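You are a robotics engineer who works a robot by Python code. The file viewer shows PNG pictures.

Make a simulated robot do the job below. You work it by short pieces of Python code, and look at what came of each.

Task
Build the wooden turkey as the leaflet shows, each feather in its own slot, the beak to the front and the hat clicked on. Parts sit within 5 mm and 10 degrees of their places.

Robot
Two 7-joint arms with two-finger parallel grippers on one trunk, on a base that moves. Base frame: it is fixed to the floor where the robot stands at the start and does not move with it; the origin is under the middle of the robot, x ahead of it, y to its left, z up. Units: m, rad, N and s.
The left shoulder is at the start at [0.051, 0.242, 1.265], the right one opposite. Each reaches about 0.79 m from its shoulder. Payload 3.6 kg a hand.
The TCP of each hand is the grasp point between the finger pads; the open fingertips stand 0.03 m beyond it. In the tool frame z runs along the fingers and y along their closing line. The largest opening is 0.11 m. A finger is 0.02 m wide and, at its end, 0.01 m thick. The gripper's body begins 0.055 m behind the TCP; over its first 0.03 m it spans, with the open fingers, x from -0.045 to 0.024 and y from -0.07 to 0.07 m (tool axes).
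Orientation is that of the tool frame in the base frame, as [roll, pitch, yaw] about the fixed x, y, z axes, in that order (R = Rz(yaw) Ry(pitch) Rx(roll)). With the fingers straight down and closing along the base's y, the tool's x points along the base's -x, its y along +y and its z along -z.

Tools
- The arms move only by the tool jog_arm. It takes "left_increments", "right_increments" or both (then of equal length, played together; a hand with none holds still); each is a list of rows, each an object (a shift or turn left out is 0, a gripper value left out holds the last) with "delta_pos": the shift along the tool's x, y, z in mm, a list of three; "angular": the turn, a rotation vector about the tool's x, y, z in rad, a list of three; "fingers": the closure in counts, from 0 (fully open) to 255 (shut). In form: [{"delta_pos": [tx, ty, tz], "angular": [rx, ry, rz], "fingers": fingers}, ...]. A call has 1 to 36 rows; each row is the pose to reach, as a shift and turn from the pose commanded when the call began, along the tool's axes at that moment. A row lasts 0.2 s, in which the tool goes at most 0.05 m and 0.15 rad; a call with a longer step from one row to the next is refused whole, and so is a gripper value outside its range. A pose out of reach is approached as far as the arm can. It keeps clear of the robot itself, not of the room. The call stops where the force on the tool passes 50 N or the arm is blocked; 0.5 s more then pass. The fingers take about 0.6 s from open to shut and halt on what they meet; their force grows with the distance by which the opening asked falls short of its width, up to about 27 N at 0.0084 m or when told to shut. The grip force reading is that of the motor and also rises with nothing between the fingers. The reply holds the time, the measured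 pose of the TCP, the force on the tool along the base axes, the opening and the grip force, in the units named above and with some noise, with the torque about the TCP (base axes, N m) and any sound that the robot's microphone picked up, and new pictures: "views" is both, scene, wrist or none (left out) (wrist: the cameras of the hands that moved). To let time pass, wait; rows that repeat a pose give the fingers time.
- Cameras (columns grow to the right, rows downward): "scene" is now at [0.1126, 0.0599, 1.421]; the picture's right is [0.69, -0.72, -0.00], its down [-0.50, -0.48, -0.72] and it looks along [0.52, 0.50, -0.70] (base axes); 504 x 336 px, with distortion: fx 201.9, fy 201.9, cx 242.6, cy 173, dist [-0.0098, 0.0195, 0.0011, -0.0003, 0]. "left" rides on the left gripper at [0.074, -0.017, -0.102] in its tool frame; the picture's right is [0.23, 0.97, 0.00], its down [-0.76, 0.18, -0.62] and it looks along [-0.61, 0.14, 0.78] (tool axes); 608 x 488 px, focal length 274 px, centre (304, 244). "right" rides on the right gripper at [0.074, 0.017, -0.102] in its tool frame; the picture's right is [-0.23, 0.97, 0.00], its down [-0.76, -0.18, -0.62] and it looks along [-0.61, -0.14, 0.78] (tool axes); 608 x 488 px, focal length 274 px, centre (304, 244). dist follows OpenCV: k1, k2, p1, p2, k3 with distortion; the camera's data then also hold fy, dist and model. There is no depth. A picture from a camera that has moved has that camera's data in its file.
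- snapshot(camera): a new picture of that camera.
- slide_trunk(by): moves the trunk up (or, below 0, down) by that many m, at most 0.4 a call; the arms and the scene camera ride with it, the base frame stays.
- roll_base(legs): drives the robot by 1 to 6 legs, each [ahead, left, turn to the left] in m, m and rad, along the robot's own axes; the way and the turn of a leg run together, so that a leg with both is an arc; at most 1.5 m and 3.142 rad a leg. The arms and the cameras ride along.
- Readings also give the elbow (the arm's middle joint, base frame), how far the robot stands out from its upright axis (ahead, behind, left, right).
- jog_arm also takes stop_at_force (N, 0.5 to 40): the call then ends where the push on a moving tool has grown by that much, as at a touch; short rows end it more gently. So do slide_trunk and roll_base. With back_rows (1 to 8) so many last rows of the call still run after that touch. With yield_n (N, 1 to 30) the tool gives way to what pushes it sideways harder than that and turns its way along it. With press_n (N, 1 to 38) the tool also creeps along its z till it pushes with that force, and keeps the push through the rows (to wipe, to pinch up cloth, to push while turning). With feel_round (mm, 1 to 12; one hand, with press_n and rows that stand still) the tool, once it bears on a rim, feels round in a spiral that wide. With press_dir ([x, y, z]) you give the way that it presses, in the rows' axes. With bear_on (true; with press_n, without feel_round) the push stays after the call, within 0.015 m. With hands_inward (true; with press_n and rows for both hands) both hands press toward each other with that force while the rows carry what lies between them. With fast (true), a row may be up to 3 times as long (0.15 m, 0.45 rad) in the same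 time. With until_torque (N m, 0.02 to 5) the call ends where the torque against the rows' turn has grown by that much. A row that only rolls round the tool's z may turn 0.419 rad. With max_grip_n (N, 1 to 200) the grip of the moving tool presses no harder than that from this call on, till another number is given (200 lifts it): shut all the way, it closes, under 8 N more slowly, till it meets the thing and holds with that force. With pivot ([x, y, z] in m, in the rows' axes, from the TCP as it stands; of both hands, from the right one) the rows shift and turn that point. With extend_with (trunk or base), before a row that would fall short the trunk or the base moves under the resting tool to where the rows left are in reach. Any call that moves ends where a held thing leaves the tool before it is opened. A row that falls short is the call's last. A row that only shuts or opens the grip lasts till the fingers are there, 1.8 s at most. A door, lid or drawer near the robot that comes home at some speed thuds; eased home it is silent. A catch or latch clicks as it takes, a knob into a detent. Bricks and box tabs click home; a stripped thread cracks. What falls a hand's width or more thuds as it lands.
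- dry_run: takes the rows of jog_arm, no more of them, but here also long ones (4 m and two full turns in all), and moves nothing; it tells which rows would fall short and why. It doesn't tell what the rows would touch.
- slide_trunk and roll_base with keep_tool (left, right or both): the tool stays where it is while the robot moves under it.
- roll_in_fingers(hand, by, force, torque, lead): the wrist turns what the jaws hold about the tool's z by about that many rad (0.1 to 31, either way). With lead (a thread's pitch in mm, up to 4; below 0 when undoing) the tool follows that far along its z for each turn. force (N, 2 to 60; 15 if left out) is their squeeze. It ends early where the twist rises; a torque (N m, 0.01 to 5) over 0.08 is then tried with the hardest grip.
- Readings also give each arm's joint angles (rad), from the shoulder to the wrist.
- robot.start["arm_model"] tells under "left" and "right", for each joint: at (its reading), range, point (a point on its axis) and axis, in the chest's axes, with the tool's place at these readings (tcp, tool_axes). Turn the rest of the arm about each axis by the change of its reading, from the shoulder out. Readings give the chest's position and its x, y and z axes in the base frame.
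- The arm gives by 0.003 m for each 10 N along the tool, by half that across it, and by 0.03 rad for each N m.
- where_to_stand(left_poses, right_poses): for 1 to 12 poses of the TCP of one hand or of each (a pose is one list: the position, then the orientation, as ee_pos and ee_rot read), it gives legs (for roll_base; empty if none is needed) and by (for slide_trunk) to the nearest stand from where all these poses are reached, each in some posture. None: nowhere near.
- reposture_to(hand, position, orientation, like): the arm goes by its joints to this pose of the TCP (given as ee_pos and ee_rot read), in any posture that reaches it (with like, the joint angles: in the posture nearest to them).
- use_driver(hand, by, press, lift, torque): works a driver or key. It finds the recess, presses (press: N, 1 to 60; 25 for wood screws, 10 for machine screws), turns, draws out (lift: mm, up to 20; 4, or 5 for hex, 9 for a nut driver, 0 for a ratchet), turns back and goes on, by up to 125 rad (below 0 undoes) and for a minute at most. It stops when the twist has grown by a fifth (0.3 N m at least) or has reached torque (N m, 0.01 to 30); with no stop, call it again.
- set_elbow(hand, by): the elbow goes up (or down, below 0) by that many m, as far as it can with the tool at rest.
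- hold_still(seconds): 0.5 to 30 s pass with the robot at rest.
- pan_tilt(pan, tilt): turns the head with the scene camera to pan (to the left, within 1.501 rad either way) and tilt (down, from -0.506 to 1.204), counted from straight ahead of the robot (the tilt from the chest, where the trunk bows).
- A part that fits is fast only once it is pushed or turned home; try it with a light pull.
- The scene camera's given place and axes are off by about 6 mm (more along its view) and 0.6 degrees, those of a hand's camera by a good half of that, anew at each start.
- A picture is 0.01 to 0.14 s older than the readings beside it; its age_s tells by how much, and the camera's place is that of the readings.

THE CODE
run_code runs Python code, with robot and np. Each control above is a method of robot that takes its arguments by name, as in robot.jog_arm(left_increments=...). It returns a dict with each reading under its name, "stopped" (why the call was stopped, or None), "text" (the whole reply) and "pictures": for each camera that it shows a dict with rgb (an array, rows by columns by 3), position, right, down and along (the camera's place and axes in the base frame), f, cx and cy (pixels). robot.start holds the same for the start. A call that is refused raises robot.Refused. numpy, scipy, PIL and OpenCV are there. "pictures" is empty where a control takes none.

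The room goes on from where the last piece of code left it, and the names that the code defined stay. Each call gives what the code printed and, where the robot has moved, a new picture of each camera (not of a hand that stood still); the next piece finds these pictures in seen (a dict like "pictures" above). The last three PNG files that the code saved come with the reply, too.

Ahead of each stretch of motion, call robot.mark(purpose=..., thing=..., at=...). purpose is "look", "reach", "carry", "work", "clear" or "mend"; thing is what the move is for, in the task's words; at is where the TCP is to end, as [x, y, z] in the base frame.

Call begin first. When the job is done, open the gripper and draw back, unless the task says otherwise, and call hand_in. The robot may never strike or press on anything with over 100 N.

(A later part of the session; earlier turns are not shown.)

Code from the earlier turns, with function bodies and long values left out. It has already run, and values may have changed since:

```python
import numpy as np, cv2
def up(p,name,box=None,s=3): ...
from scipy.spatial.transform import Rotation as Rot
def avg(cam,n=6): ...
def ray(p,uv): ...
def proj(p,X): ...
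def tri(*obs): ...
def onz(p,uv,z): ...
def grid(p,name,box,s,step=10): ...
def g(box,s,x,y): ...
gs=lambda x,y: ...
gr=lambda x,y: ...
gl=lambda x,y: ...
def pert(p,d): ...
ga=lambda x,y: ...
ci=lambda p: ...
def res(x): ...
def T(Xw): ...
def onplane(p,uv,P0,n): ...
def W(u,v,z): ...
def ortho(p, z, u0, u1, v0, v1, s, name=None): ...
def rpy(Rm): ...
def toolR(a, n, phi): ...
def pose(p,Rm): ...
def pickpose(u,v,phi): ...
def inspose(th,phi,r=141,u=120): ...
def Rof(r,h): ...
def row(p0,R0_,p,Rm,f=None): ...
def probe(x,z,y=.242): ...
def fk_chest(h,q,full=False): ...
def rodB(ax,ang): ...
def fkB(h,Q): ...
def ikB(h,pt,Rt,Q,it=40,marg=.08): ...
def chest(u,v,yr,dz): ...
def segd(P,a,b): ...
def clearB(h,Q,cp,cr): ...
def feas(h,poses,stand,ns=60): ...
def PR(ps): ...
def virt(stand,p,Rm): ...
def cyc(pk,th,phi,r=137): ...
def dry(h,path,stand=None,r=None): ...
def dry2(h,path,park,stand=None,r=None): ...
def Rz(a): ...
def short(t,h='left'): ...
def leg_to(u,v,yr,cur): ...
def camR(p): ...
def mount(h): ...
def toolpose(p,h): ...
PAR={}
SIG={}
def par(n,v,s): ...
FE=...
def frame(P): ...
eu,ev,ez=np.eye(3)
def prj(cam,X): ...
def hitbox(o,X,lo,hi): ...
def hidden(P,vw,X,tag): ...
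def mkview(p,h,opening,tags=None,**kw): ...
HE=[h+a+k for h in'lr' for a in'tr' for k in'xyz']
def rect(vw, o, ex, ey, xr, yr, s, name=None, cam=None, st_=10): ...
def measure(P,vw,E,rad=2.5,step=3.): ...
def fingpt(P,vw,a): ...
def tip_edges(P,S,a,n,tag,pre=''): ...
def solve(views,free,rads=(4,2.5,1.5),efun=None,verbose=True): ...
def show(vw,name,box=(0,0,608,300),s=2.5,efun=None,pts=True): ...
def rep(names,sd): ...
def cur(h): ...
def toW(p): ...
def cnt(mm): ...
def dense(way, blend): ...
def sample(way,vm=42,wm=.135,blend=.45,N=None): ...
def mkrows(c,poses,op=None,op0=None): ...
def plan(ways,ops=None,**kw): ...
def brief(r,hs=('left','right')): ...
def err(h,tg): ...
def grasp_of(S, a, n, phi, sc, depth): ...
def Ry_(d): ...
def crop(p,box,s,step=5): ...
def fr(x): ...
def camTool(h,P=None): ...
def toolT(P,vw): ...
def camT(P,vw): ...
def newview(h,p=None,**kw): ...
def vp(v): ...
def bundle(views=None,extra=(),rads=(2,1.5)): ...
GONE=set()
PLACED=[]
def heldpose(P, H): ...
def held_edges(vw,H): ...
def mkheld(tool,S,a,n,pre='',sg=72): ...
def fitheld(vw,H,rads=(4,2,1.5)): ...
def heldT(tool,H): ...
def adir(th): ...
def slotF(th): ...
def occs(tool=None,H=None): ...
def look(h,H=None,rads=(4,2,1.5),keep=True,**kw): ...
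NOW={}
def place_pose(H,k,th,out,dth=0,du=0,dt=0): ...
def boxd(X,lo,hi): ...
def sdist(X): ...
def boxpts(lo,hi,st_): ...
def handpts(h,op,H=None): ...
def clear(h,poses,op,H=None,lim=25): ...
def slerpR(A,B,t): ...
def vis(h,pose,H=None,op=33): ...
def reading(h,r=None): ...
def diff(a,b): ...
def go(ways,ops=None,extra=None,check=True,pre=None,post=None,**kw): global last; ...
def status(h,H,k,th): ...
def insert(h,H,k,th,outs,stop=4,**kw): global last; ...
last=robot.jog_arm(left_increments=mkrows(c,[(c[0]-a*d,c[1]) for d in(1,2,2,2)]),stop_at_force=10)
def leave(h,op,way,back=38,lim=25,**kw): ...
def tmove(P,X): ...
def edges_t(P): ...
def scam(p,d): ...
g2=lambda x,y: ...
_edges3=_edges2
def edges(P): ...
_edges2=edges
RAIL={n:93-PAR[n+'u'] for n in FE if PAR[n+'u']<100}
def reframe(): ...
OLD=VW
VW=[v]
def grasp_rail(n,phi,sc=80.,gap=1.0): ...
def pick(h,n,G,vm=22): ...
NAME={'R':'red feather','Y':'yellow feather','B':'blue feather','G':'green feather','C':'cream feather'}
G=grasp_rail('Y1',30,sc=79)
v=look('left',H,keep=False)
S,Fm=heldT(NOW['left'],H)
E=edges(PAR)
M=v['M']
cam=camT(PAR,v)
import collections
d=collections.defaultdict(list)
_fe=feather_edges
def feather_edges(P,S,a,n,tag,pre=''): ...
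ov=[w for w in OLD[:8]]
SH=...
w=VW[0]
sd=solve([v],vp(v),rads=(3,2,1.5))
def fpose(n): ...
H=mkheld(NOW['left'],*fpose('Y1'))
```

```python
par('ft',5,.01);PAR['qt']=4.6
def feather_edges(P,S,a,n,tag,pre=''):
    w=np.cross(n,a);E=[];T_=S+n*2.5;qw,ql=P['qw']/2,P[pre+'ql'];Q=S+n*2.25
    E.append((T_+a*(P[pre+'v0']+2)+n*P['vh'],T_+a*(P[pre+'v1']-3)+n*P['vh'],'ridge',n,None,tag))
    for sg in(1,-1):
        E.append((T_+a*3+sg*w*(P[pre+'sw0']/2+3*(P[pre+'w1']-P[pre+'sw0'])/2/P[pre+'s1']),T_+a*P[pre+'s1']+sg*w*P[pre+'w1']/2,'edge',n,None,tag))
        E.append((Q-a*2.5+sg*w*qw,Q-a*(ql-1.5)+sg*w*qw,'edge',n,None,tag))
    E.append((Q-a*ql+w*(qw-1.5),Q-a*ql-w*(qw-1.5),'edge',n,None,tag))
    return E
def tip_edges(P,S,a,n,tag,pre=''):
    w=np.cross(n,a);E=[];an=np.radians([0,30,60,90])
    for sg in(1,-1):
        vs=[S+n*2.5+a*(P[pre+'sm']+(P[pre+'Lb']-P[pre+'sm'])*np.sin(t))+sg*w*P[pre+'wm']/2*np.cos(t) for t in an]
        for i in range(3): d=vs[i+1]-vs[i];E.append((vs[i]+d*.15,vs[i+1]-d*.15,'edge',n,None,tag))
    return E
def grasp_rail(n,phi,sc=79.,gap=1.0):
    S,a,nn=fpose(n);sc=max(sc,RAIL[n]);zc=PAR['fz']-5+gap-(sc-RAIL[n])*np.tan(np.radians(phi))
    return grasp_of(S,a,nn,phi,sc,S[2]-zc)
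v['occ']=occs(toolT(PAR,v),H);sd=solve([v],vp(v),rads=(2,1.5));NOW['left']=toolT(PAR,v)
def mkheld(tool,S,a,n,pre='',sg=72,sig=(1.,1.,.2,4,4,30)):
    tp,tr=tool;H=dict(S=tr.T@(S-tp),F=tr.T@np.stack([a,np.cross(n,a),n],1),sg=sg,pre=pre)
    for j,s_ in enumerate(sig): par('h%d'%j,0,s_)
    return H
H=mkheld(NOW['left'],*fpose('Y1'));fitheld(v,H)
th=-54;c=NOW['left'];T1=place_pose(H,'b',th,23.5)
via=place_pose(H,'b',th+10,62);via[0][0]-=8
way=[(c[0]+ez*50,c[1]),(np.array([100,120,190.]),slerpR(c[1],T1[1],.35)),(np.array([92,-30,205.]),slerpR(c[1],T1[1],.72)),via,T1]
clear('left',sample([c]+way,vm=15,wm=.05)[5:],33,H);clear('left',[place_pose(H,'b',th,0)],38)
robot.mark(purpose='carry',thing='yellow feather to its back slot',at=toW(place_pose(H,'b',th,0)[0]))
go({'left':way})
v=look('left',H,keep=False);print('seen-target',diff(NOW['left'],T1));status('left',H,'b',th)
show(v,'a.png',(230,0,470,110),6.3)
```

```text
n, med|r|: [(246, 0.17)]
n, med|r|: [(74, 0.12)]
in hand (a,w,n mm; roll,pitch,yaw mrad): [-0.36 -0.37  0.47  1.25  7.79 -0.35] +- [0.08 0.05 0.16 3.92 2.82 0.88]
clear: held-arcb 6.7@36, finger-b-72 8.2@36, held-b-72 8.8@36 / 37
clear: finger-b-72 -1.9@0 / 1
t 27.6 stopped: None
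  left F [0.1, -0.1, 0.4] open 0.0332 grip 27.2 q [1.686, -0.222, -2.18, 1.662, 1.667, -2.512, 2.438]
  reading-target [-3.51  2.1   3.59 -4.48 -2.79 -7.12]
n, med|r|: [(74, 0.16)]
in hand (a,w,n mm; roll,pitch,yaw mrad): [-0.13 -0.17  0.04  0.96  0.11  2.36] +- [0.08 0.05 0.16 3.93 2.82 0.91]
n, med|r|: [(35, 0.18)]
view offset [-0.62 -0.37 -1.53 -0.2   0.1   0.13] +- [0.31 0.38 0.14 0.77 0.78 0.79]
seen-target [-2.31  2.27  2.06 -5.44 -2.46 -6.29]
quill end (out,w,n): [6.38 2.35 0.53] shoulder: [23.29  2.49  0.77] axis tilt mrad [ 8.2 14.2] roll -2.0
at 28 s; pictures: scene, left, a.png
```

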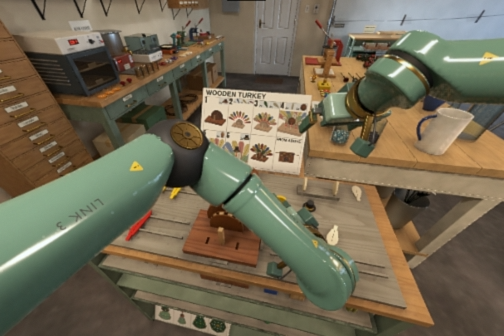

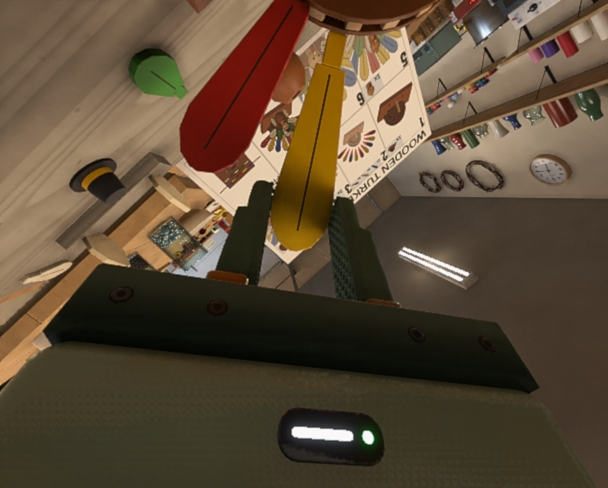

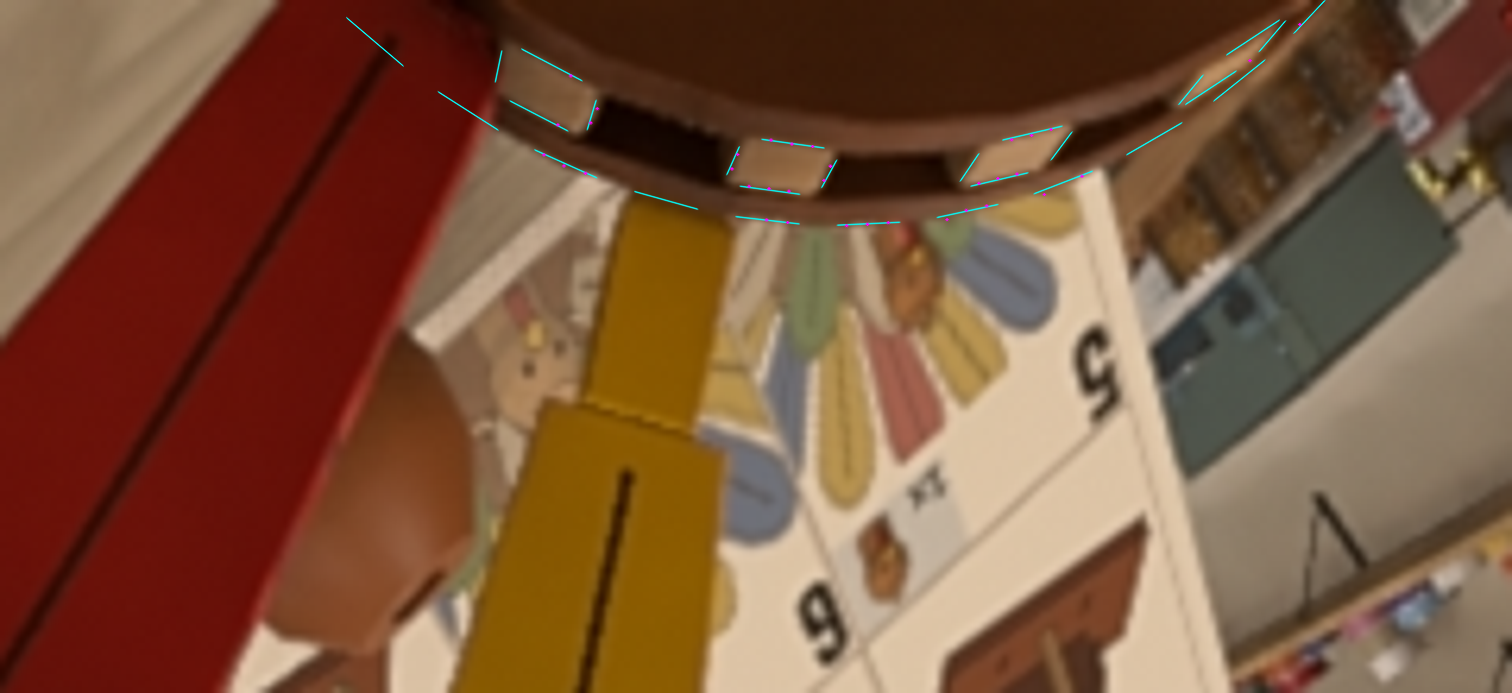

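```python
def fitplaced(vs,k,th,pre='',y0=0.,verbose=True):
    F0=slotF(th);C=np.array([PAR['u'+k],0,PAR['c'+k]])+F0[:,0]*PAR['R'+k]
    for j,(m_,s_) in enumerate(((0.5,1.5),(0,.7),(0,.4),(0,20),(0,40),(y0,60))): par('p%d'%j,m_,s_)
    def ps_(P):
        d=np.array([P['p%d'%j] for j in range(6)]);F2=F0@cv2.Rodrigues(d[3:]/1000)[0];return C+F0@d[:3]-F0[:,0]*8+F2[:,0]*8,F2
    def ef(P):
        S,Fm=ps_(P);return feather_edges(P,S,Fm[:,0],Fm[:,2],'Pl',pre)[:2]+feather_edges(P,S,Fm[:,0],Fm[:,2],'Pl',pre)[3:4]+tip_edges(P,S,Fm[:,0],Fm[:,2],'Pl',pre)
    v2=[dict(w,tags=None,skip=()) for w in vs];solve(v2,['p%d'%j for j in range(6)],rads=(8,4,2),efun=ef,verbose=verbose)
    S,Fm=ps_(PAR);print(k,th,'shoulder (out,w,n)',((S-C)@F0).round(1),'lean in plane %.1f, out of plane %.1f deg'%tuple(np.degrees((Fm[:,0]@F0)[1:])),'middle off by',((S+Fm[:,0]*50-C-F0[:,0]*50)@F0).round(1))
fitplaced([v],'b',-72,y0=-60)
OUTS=[21.5,20,18.7,17.3,15.8,13.5,10,6.5,3.5,1.5,0.3,-.2]
insert('left',H,'b',th,OUTS)
T2=NOW['left'];v=look('left',H,keep=False);status('left',H,'b',th)
show(v,'a.png',(170,0,470,270),4)
```

```text
n, med|r|: [(71, 0.15)]
b -72 shoulder (out,w,n) [ 0.3 -0.7 -0.1] lean in plane -3.8, out of plane 0.2 deg middle off by [ 0.2 -4.   0.1]
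t 30.2 stopped: None
  left F [0.4, -0.9, 0.9] open 0.0332 grip 27.3 q [1.656, -0.197, -2.213, 1.658, 1.634, -2.491, 2.436]
  reading-target [ 1.13 -2.14 -0.47  1.93  2.52  2.94]
  F (a,w,n): [ 1.3  0.1 -0. ]
quill end (out,w,n): [-17.11   0.     0.  ] shoulder: [-0.2 -0.   0. ] axis tilt mrad [-0. -0.] roll 0.0
n, med|r|: [(49, 0.13)]
in hand (a,w,n mm; roll,pitch,yaw mrad): [ -0.37  -0.38   0.01  -0.83   0.53 -10.21] +- [0.09 0.05 0.17 3.94 3.77 1.37]
n, med|r|: [(53, 0.25)]
view offset [-0.72  1.44  0.11  0.57  0.75  0.17] +- [0.15 0.17 0.11 0.75 0.73 0.79]
quill end (out,w,n): [-17.22   0.21  -1.62] shoulder: [-0.32 -0.06 -1.67] axis tilt mrad [-16.3  -2.9] roll -3.4
at 30 s; pictures: scene, left, a.png
```

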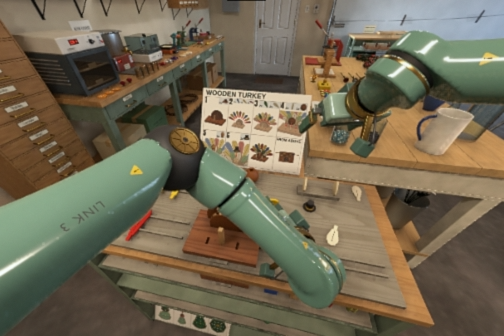

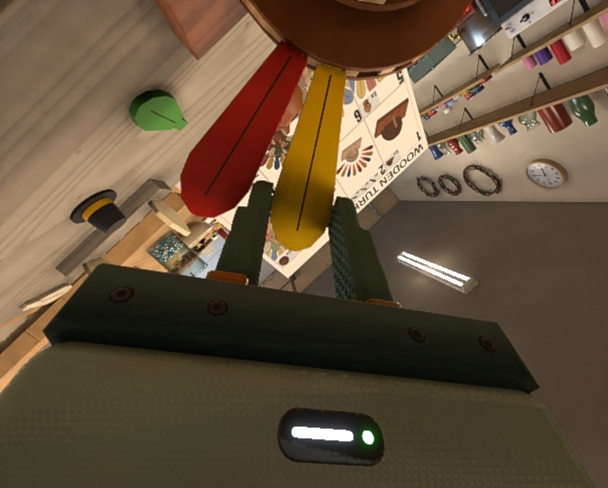

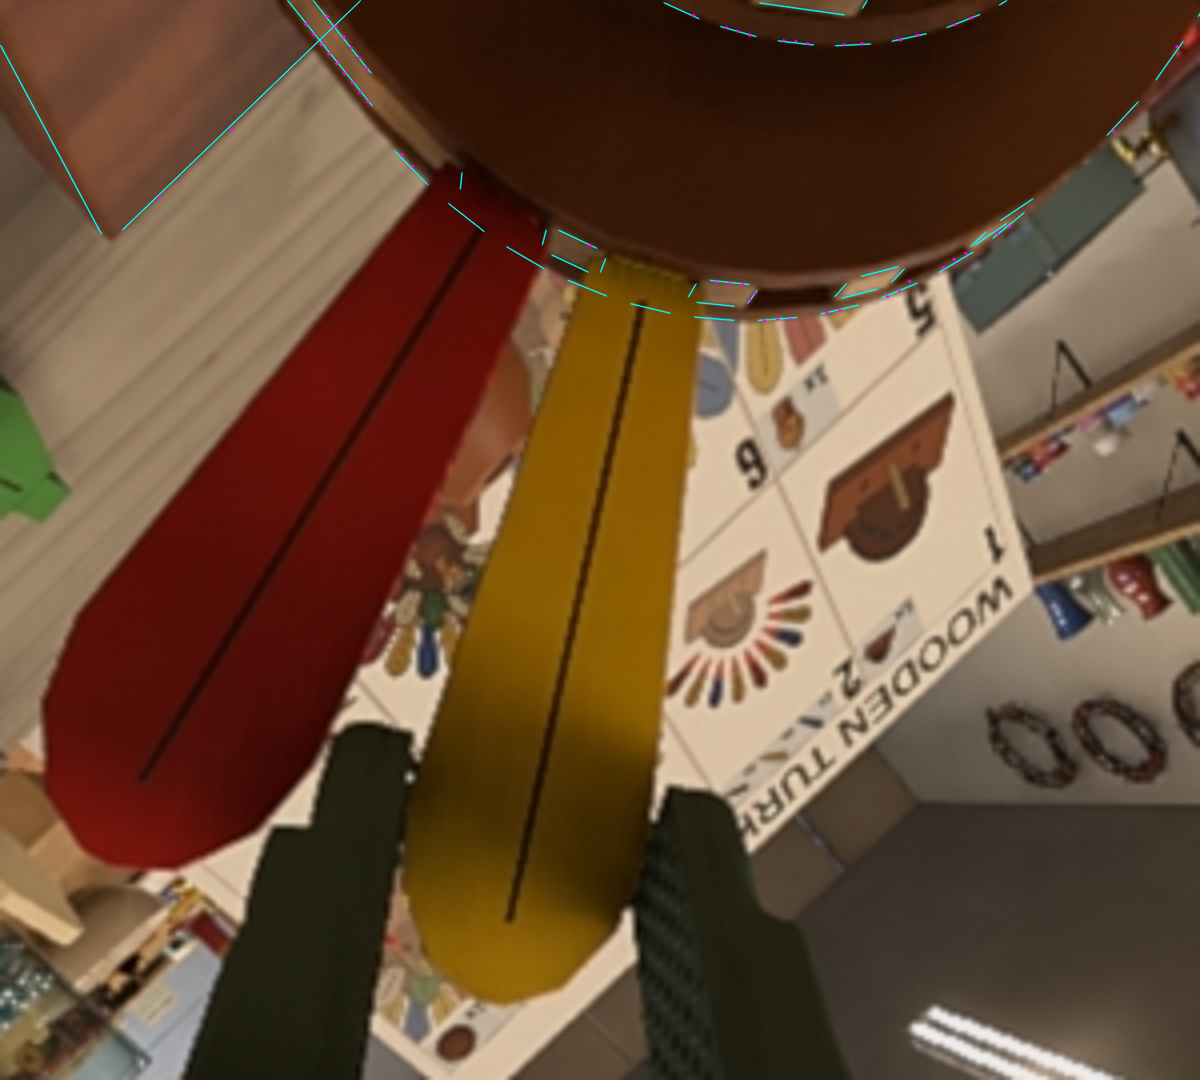

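```python
def leave(h,op1,op2,way,back=38,lim=25,from_row=3,**kw):
    c=NOW[h];w=[(c[0]-c[1][:,2]*back,c[1])]+way
    clear(h,sample([c]+w,vm=15,wm=.05)[3:],op2,lim=lim)
    return go({h:w},{h:(op2,from_row)},pre=[{'fingers':int(round(cnt(op1)))}],**kw)
def to_big(n,phi,th_from,op1=39.5,op2=43,up_=38):
    c=NOW['left'];G=grasp_rail(n,phi);pre=(G[0]+ez*up_,G[1]);b=c[0]-c[1][:,2]*38
    top=max(185,b[2]+10)
    way=[]
    if th_from<0: way.append((np.array([50,b[1]*.55+10,top]),slerpR(c[1],G[1],.25)))
    way+=[(np.array([G[0][0]*.5+25,max(b[1],0)*.4+G[0][1]*.6,top-5]),slerpR(c[1],G[1],.72)),(G[0]+ez*(up_+40),G[1]),pre]
    robot.mark(purpose='clear',thing='let go; on to the '+NAME[n[0]],at=toW(pre[0]))
    leave('left',op1,op2,way);return pre
PLACED.append(('b',th,''));NOW['left']=T2
pre=to_big('B1',30,th)
v=look('left');print('seen-target',diff(NOW['left'],pre))
show(v,'a.png',(0,0,608,300),2.5)
```

```text
clear:  / 40
t 34.5 stopped: None
  left F [-1.5, -0.3, 0.4] open 0.0434 grip 0.1 q [1.438, 0.7, -1.614, 0.672, 2.459, -2.339, 0.833]
  reading-target [ 0.39 -1.08  0.59  1.37 -1.61  4.4 ]
n, med|r|: [(195, 0.13)]
view offset [ 0.38  1.66  0.97  0.42 -0.35 -0.82] +- [0.08 0.07 0.08 0.74 0.75 0.48]
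seen-target [ 0.45 -0.54  1.32 -0.66 -1.48  1.89]
at 35 s; pictures: scene, left, a.png
```

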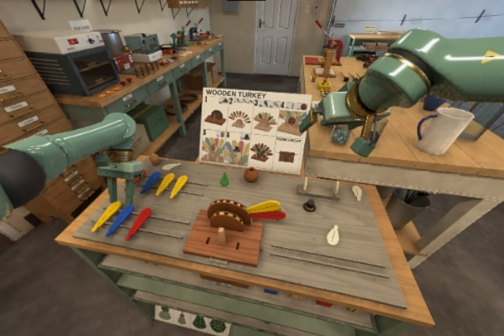

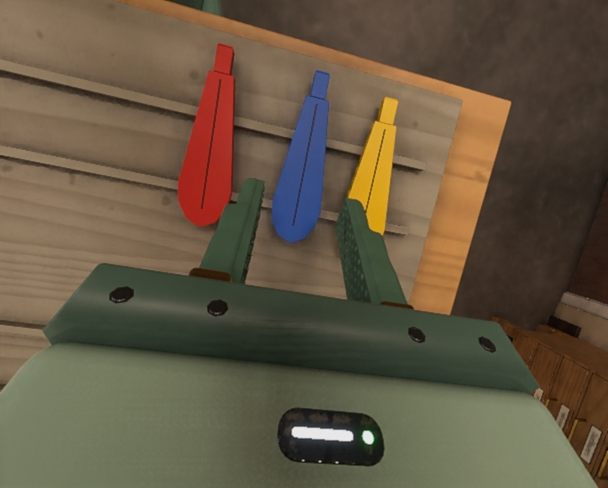

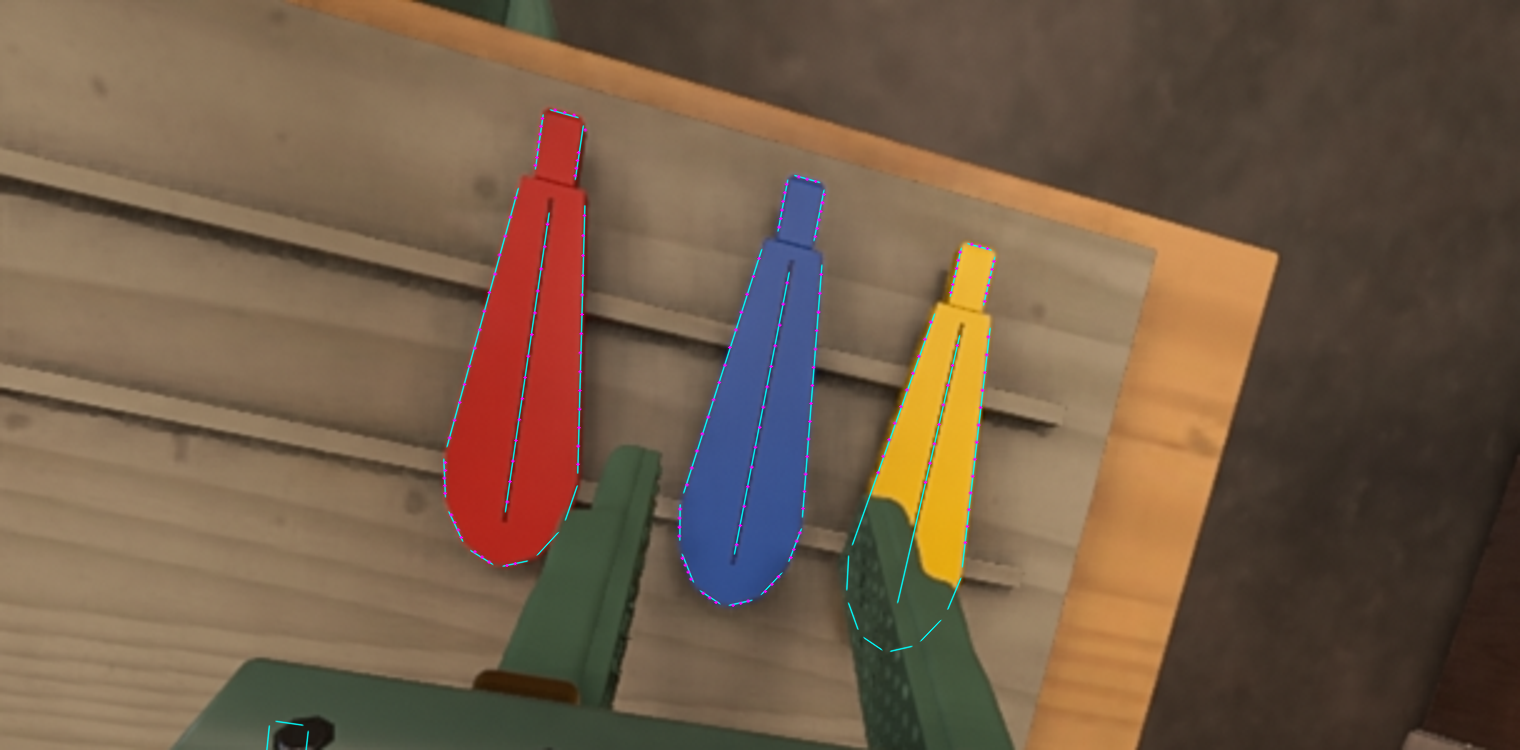

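```python
def take_big(n,phi,dv=0.,gap=.8):
    global H
    G=grasp_rail(n,phi,gap=gap);G=(G[0]+ev*dv,G[1]);pick('left',n,G)
    if not .031<last['left_opening']<.036: raise RuntimeError('grip')
    GONE.add(n);H=mkheld(G,*fpose(n))
    v=newview('left',skip=set(GONE));v['occ']=occs(G,H);sd=solve([v],vp(v),rads=(4,2,1.5));NOW['left']=toolT(PAR,v);print('seen-target',diff(NOW['left'],G),'n pts',len(v['M']))
    H=mkheld(NOW['left'],*fpose(n),sig=(1,1.5,.25,4,4,30));fitheld(v,H);NOW['left']=G if abs(diff(NOW['left'],G)[:3]).max()<2.5 else NOW['left'];return v
def carry_big(n,th,side):
    c=NOW['left'];T1=place_pose(H,'b',th,23.5);via=place_pose(H,'b',th+side*3,56);via[0][0]-=4
    top=max(via[0][2]+12,175);way=[(c[0]+ez*50,c[1])]
    if th<10: way+=[(np.array([c[0][0]*.4+58,c[0][1]*.6,max(top-25,185)]),slerpR(c[1],T1[1],.42)),(np.array([88,via[0][1]+75,top]),slerpR(c[1],T1[1],.85))]
    else: way+=[(np.array([c[0][0]*.45+48,(c[0][1]+via[0][1])/2+15,max(via[0][2],150)]),slerpR(c[1],T1[1],.55))]
    way+=[via,T1]
    clear('left',sample([c]+way,vm=15,wm=.05)[5:],33,H)
    robot.mark(purpose='carry',thing=NAME[n[0]]+' to its back slot',at=toW(place_pose(H,'b',th,0)[0]))
    go({'left':way})
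    v=look('left',H,keep=False);print('seen-target',diff(NOW['left'],T1));status('left',H,'b',th);return v
take_big('B1',30,dv=-.8);th=-36
v=carry_big('B1',th,1);show(v,'a.png',(230,0,470,110),6.3)
```

```text
t 36.7 stopped: None
  left F [1.9, 1.0, 0.9] open 0.0337 grip 26.8 q [1.328, 0.585, -1.517, 0.45, 2.293, -2.239, 0.658]
  reading-target [ 1.07  0.3  -1.11  1.36 -2.61  2.4 ]
n, med|r|: [(155, 0.16)]
seen-target [ 0.71 -0.47 -0.5   1.32 -3.26  0.61] n pts 155
n, med|r|: [(73, 0.16)]
in hand (a,w,n mm; roll,pitch,yaw mrad): [ -0.31  -1.64   0.08  -0.18   1.36 -18.36] +- [0.08 0.05 0.18 3.93 2.97 0.93]
clear: held-arcb 6.7@35, held-b-54 8.8@35, finger-b-54 9.1@35 / 36
t 40.4 stopped: None
  left F [1.7, 0.1, -0.6] open 0.0337 grip 26.9 q [1.674, 0.058, -1.988, 1.918, 1.503, -2.477, 2.512]
  reading-target [ 1.05 -2.59 -1.34  2.09 -0.66 -1.61]
n, med|r|: [(72, 0.1)]
in hand (a,w,n mm; roll,pitch,yaw mrad): [ -0.59  -1.59  -0.39  -1.1   -2.34 -18.29] +- [0.08 0.05 0.18 3.93 2.97 0.89]
n, med|r|: [(36, 0.17)]
view offset [-1.23  0.67  0.51  0.39  0.2   0.24] +- [0.31 0.36 0.18 0.76 0.79 0.79]
seen-target [ 1.22 -0.3  -1.99  3.49  0.75 -2.94]
quill end (out,w,n): [ 4.91 -1.1  -2.13] shoulder: [21.82 -1.15 -2.05] axis tilt mrad [-3.4  4.8] roll -3.7
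at 40 s; pictures: scene, left, a.png
```

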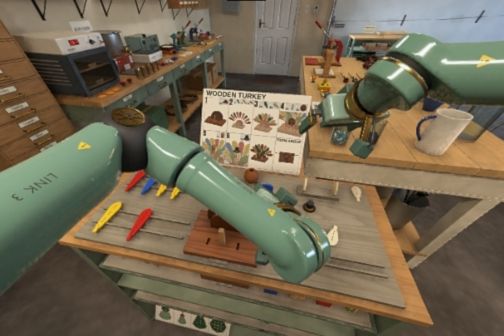

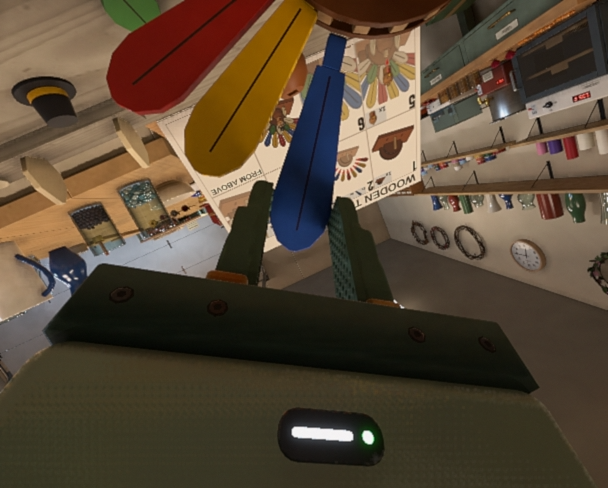

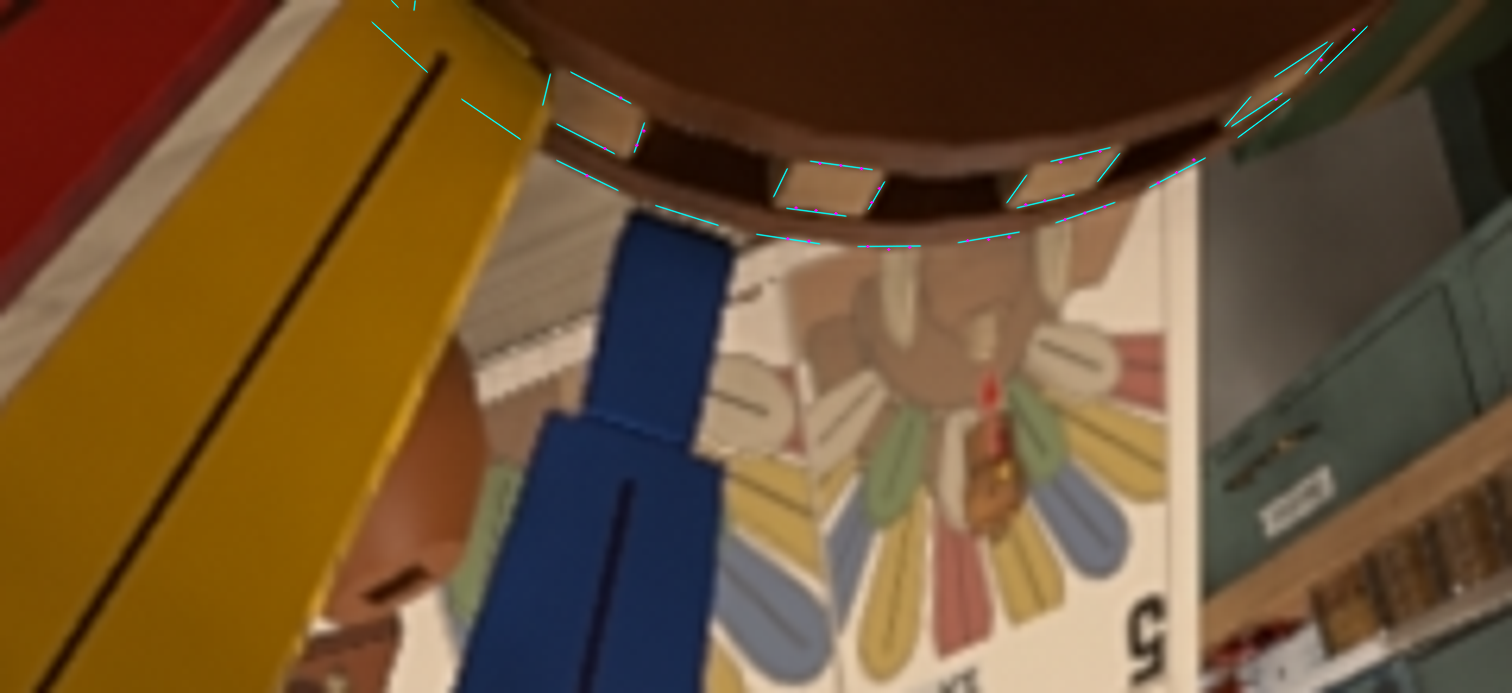

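```python
def relock(H,dn=.12):
    # depth and pitch come from the pick, where the feather lay flat
    par('h2',dn,.03);par('h3',0,1);par('h4',0,3)
relock(H);fitheld(v,H);status('left',H,'b',th)
def nudge(h,H,k,th,out,**kw):
    global last
    T_=place_pose(H,k,th,out,**kw);c=NOW[h]
    last=robot.jog_arm(**{h+'_increments':mkrows(c,[T_,T_])});NOW[h]=T_
    v=look(h,H,keep=False);print('seen-target',diff(NOW[h],T_),'reading',diff(reading(h),T_));q=status(h,H,k,th);return v,q
v,q=nudge('left',H,'b',th,19.8)
```

```text
n, med|r|: [(72, 0.13)]
in hand (a,w,n mm; roll,pitch,yaw mrad): [ -0.59  -1.64   0.11  -0.11  -6.4  -18.63] +- [0.08 0.05 0.03 1.   1.96 0.87]
quill end (out,w,n): [ 4.91 -1.11 -2.  ] shoulder: [21.82 -1.17 -1.85] axis tilt mrad [-3.7  8.9] roll -2.7
n, med|r|: [(68, 0.16)]
in hand (a,w,n mm; roll,pitch,yaw mrad): [ -0.65  -1.65   0.11  -0.11  -1.46 -18.41] +- [0.08 0.05 0.03 1.   2.83 0.9 ]
n, med|r|: [(35, 0.18)]
view offset [-0.94  0.51 -0.44 -0.05  0.05  0.22] +- [0.31 0.37 0.18 0.76 0.79 0.79]
seen-target [ 0.48 -0.71  0.    1.8   4.99  3.72] reading [ 0.82 -2.92  0.84  0.07  3.69  3.72]
quill end (out,w,n): [ 3.08 -0.42  0.62] shoulder: [19.99 -0.45  0.43] axis tilt mrad [ -1.6 -11.2] roll 0.0
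at 41 s; pictures: scene
```

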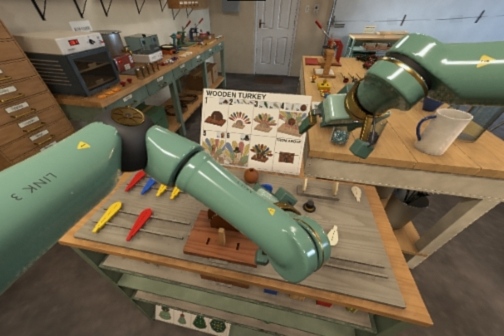

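```python
OUT2=[18.7,17.3,15.8,13.5,10,6.5,3.5,1.5,0.3,-.2]
insert('left',H,'b',th,OUT2,du=-.3)
T2=NOW['left'];v=look('left',H,keep=False);status('left',H,'b',th)
show(v,'a.png',(170,0,470,270),4)
```

```text
t 43.0 stopped: None
  left F [-0.1, 0.3, -0.4] open 0.0337 grip 26.9 q [1.649, 0.093, -2.025, 1.95, 1.452, -2.463, 2.538]
  reading-target [-1.78 -1.91  1.98 -7.27 -3.5  -3.6 ]
  F (a,w,n): [-0.5  0.  -0. ]
quill end (out,w,n): [-17.11  -0.     0.3 ] shoulder: [-0.2 -0.   0.3] axis tilt mrad [ 0. -0.] roll 0.0
n, med|r|: [(51, 0.14)]
in hand (a,w,n mm; roll,pitch,yaw mrad): [ -0.63  -1.65   0.11  -0.14  -2.76 -19.45] +- [0.08 0.05 0.03 1.   2.89 1.34]
n, med|r|: [(25, 0.28)]
view offset [-0.23 -0.1  -0.46 -0.22  0.01  0.08] +- [0.29 0.38 0.13 0.78 0.79 0.79]
quill end (out,w,n): [-15.32  -1.49   0.54] shoulder: [ 1.59 -1.4   0.62] axis tilt mrad [5.4 4.7] roll -1.7
at 43 s; pictures: scene, left, a.png
```

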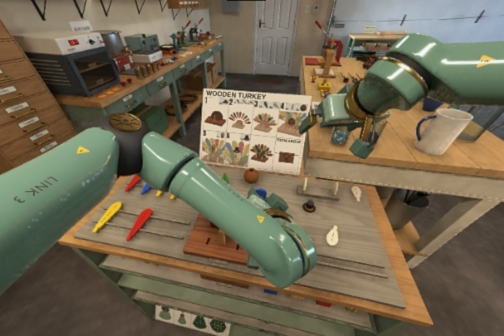

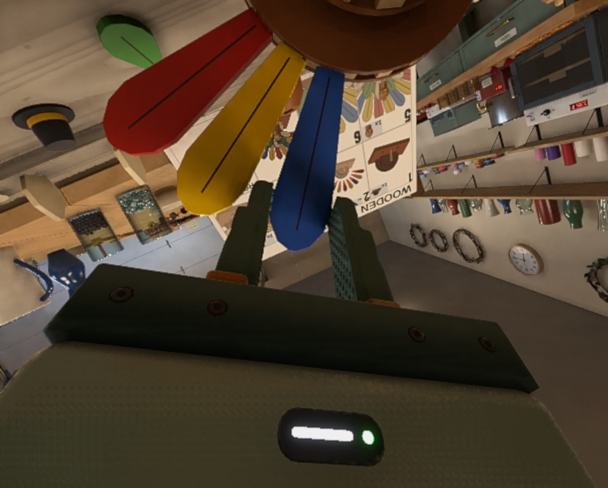

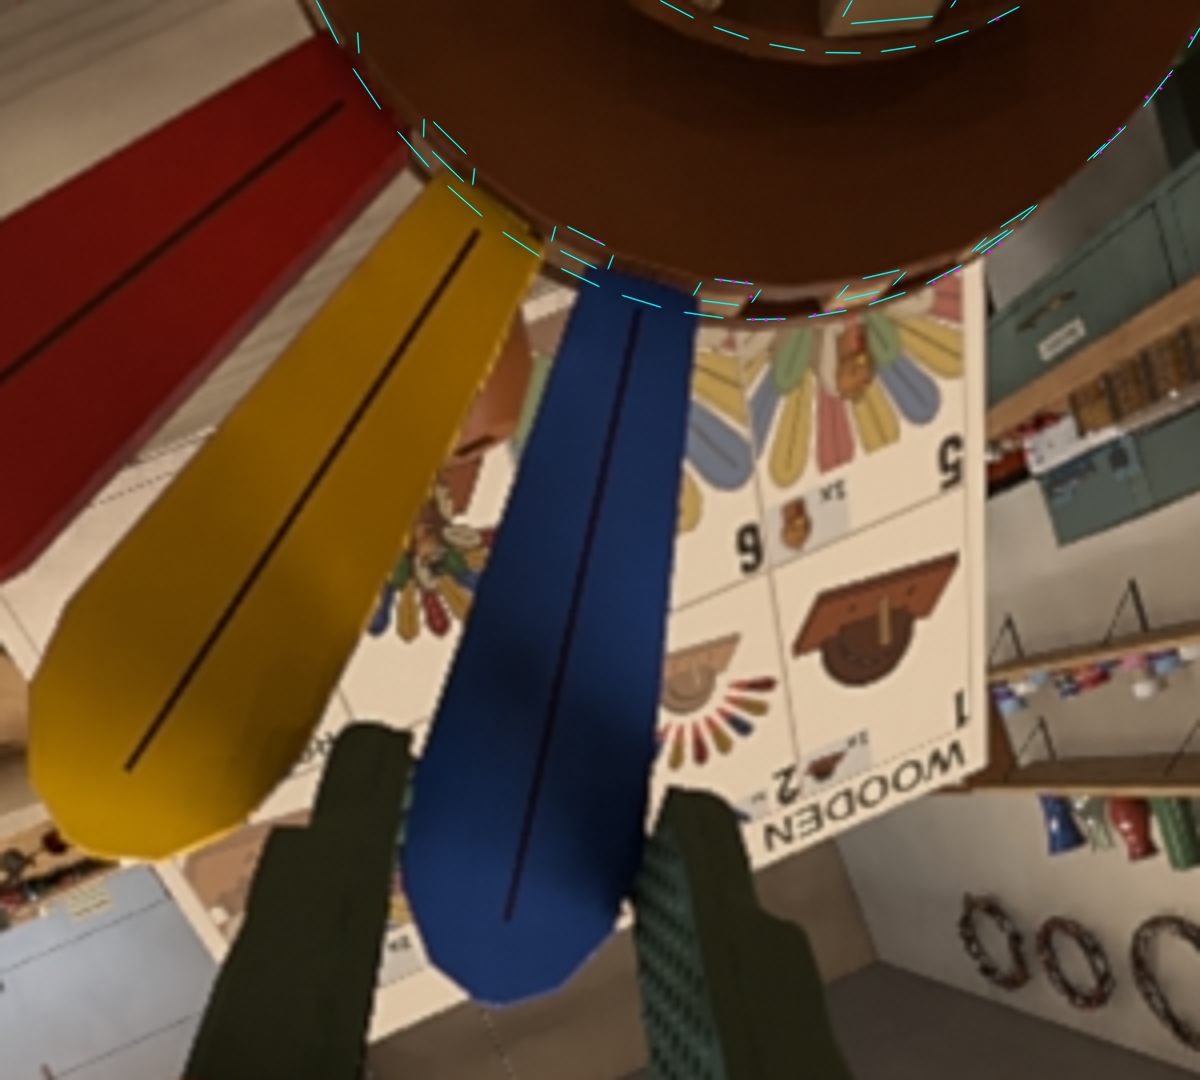

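```python
def setview(v,pose):
    o,F=frame(PAR);pt,Rt=v['tool'];d=np.r_[o+F@pose[0]-pt*1000,Rot.from_matrix(F@pose[1]@Rt.T).as_rotvec()*1000]
    for k,x in zip(vp(v),d): PAR[k]=float(x)
def score(v):
    E=edges(PAR);M=measure(PAR,v,E,1.5);cam=camT(PAR,v)
    if not len(M): return 0
    j=M[:,0].astype(int);A=np.array([e[0] for e in E])[j];B=np.array([e[1] for e in E])[j]
    r=((prj(cam,A+(B-A)*M[:,1:2])-M[:,2:4])*M[:,4:6]).sum(1);return float(np.exp(-r**2/(2*.4**2)).sum())
def locate(v,H,starts,rads=(4,2,1.5)):
    best=None
    for s0 in starts:
        if s0 is None:
            for k in vp(v): PAR[k]=0.
        else: setview(v,s0)
        v['occ']=occs(toolT(PAR,v),H);sd=solve([v],vp(v),rads=rads,verbose=False);sc=score(v)
        if best is None or sc>best[0]: best=(sc,[PAR[k] for k in vp(v)],sd,v['M'])
    PAR.update(zip(vp(v),best[1]));v['M']=best[3]
    print('score %.0f'%best[0],'view offset',np.round(best[1],2),'+-',np.round([best[2][k] for k in vp(v)][:3],2));NOW[v['h']]=toolT(PAR,v)
def look(h,H=None,keep=False,**kw):
    v=newview(h,skip=set(GONE),**kw)
    # the TCP reading is a second, independent sample of the same pose
    o,F=frame(PAR);setview(v,reading(h))
    for k in vp(v): PAR[k]*=.3;SIG[k]=(PAR[k],SIG[k][1]*1.1)
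    if H is not None: fitheld(v,H)
    c=NOW[h];g0=toolT(PAR,v)
    locate(v,H,[None,(c[0],g0[1]),((c[0]+g0[0])/2+c[1][:,1]*1.2,g0[1]),((c[0]+g0[0])/2-c[1][:,1]*1.2,g0[1])])
    if keep: VW.append(v)
    return v
NOW['left']=T2;v=look('left',H);status('left',H,'b',th);show(v,'a.png',(230,0,470,130),6.3)
```

```text
n, med|r|: [(51, 0.14)]
in hand (a,w,n mm; roll,pitch,yaw mrad): [ -0.63  -1.65   0.11  -0.14  -2.77 -19.48] +- [0.08 0.05 0.03 1.   2.89 1.34]
score 32 view offset [-0.85  1.98 -1.14 -0.21 -0.23 -0.16] +- [0.2  0.32 0.13]
quill end (out,w,n): [-17.13  -0.16   0.25] shoulder: [-0.22 -0.06  0.33] axis tilt mrad [5.4 5. ] roll -1.8
at 43 s; pictures: a.png
```

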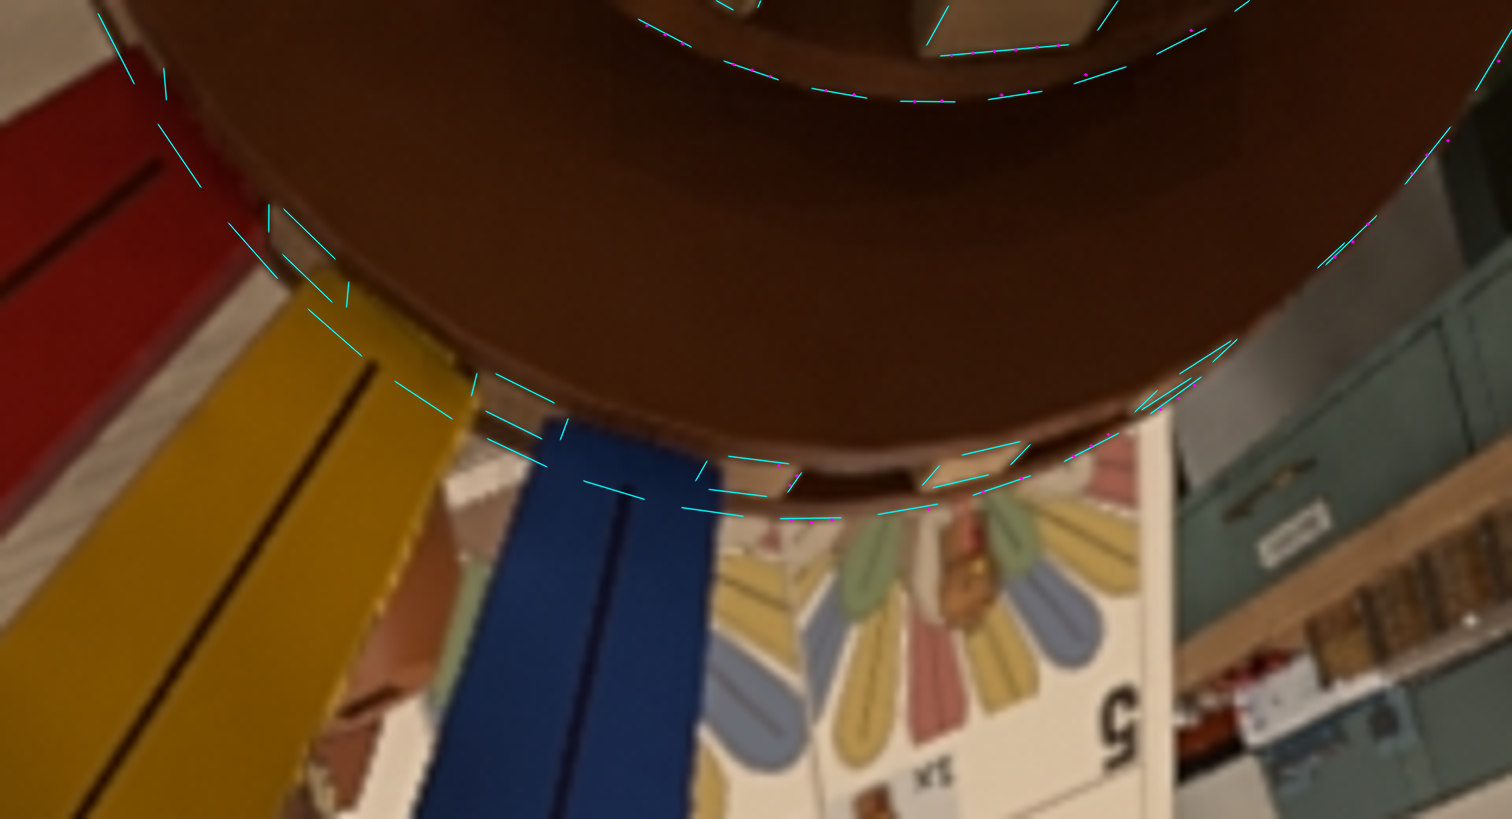

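```python
PAR['ox']+=.45;PAR['oy']-=.9;PAR['oz']+=.2
PLACED.append(('b',th,''));NOW['left']=T2
for phi in(30,27,24):
    G=grasp_rail('Y2',phi);c=NOW['left']
    t=robot.dry_run(left_increments=mkrows(c,[(c[0]-c[1][:,2]*38,c[1]),(np.array([80,200,190.]),slerpR(c[1],G[1],.7)),(G[0]+ez*40,G[1]),(G[0]-ez*2+eu*3,G[1])]))['text'];print(phi,t[:200])
    if 'every' in t: break
pre=to_big('Y2',phi,th,op2=45)
v=look('left');print('seen-target',diff(NOW['left'],pre))
```

```text
30 left hand would fall short: row 3, 4 (row 3: the arm is stretched; short by 0.008 m and 0.017 rad; the last pose is in reach with the trunk moved by -0.15 m; with extend_with the robot looks for a pla
27 left hand would fall short: row 4 (row 4: the arm is stretched; short by 0.029 m and 0.0 rad; the last pose is in reach with the trunk moved by -0.15 m; with extend_with the robot looks for a place fr
24 every row is in reach
clear:  / 40
t 47.3 stopped: None
  left F [0.8, -0.8, 0.6] open 0.0444 grip 0.0 q [1.435, 0.766, -1.595, 0.618, 2.321, -2.173, 0.602]
  reading-target [-1.74  0.24  0.35 -0.57 -2.87  1.53]
score 137 view offset [ 0.48 -0.33  1.   -0.3  -1.   -2.95] +- [0.09 0.07 0.1 ]
seen-target [-1.55 -0.41  0.32 -3.92 -4.83  0.43]
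at 47 s; pictures: scene, left
```

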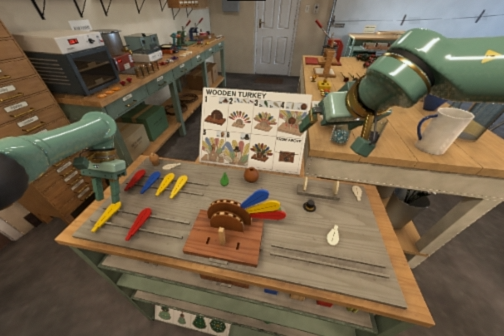

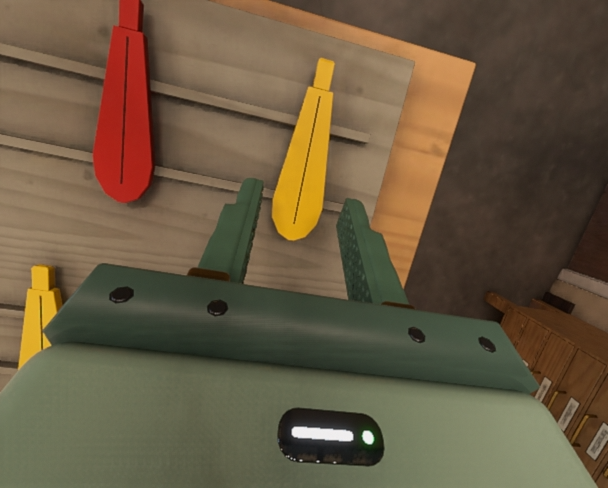

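```python
def take_big(n,phi,dv=0.,gap=.8):
    global H
    G=grasp_rail(n,phi,gap=gap);G=(G[0]+ev*dv,G[1]);pick('left',n,G)
    if not .031<last['left_opening']<.036: raise RuntimeError('grip')
    # the feather still lies on its rails, so it helps to fix the hand's height
    GONE.add(n);H=mkheld(G,*fpose(n))
    v=newview('left',skip=set(GONE));locate(v,H,[None,G]);print('seen-target',diff(NOW['left'],G),'n pts',len(v['M']))
    H=mkheld(NOW['left'],*fpose(n),sig=(1,1.5,.3,4,4,30));fitheld(v,H)
    bias={'Y':.3,'R':.05,'B':0.}[n[0]];par('h2',.5*(PAR['h2']-bias)+.06,.05);par('h3',0,1);par('h4',0,2.5);fitheld(v,H)
    par('h4',PAR['h4'],1.5)
    NOW['left']=(G[0],NOW['left'][1]);return v
def carry_big(n,th,side,out=23.):
    c=NOW['left'];T1=place_pose(H,'b',th,out);via=place_pose(H,'b',th+side*3,56);via[0][0]-=4
    top=max(via[0][2]+12,175);way=[(c[0]+ez*50,c[1])]
    if th<10: way+=[(np.array([c[0][0]*.4+58,c[0][1]*.6,max(top-25,185)]),slerpR(c[1],T1[1],.42)),(np.array([88,via[0][1]+75,top]),slerpR(c[1],T1[1],.85))]
    else: way+=[(np.array([c[0][0]*.45+48,(c[0][1]+via[0][1])/2+15,max(via[0][2],150)]),slerpR(c[1],T1[1],.55))]
    way+=[via,T1]
    clear('left',sample([c]+way,vm=15,wm=.05)[5:],33,H)
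    robot.mark(purpose='carry',thing=NAME[n[0]]+' to its back slot',at=toW(place_pose(H,'b',th,0)[0]))
    go({'left':way})
    v=look('left',H);print('seen-target',diff(NOW['left'],T1));status('left',H,'b',th);return v
take_big('Y2',24);th=-18
v=carry_big('Y2',th,1,out=22.5);show(v,'a.png',(230,0,470,110),6.3)
```

```text
t 49.3 stopped: None
  left F [1.2, 0.1, 3.9] open 0.0334 grip 26.6 q [1.347, 0.599, -1.564, 0.29, 2.225, -2.063, 0.375]
  reading-target [ 0.03  0.57 -0.05 -2.39 -1.85  0.35]
score 61 view offset [ 0.28 -0.76  0.74  0.2  -1.16 -1.69] +- [0.13 0.1  0.23]
seen-target [ 0.25 -0.44  0.01 -1.47 -2.17 -2.46] n pts 72
n, med|r|: [(75, 0.12)]
in hand (a,w,n mm; roll,pitch,yaw mrad): [ -0.05  -0.84   0.64  -0.17   3.65 -10.75] +- [0.09 0.05 0.17 3.92 3.38 0.86]
n, med|r|: [(74, 0.14)]
in hand (a,w,n mm; roll,pitch,yaw mrad): [ -0.1   -0.79   0.28   0.03   4.43 -10.55] +- [0.08 0.05 0.05 1.   2.05 0.82]
clear: finger-b-36 5.6@33, held-arcb 5.7@33, held-b-36 8.6@33 / 34
t 53.0 stopped: None
  left F [0.3, 0.0, -0.5] open 0.0334 grip 26.8 q [1.515, 0.389, -1.817, 2.168, 1.063, -2.344, 2.419]
  reading-target [ 3.42 -1.48 -3.21  4.33  3.4   3.84]
n, med|r|: [(72, 0.18)]
in hand (a,w,n mm; roll,pitch,yaw mrad): [  0.63  -0.74   0.21   0.03   3.41 -10.04] +- [0.07 0.05 0.05 1.   1.41 0.82]
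score 15 view offset [ 0.22 -0.23 -0.31 -0.7   0.06  0.39] +- [0.39 0.4  0.21]
seen-target [ 3.72 -1.69 -2.58  4.86  2.32  2.79]
quill end (out,w,n): [ 4.31 -1.87 -3.58] shoulder: [21.22 -1.94 -3.61] axis tilt mrad [-4.3 -2.1] roll 1.9
at 53 s; pictures: scene, left, a.png
```

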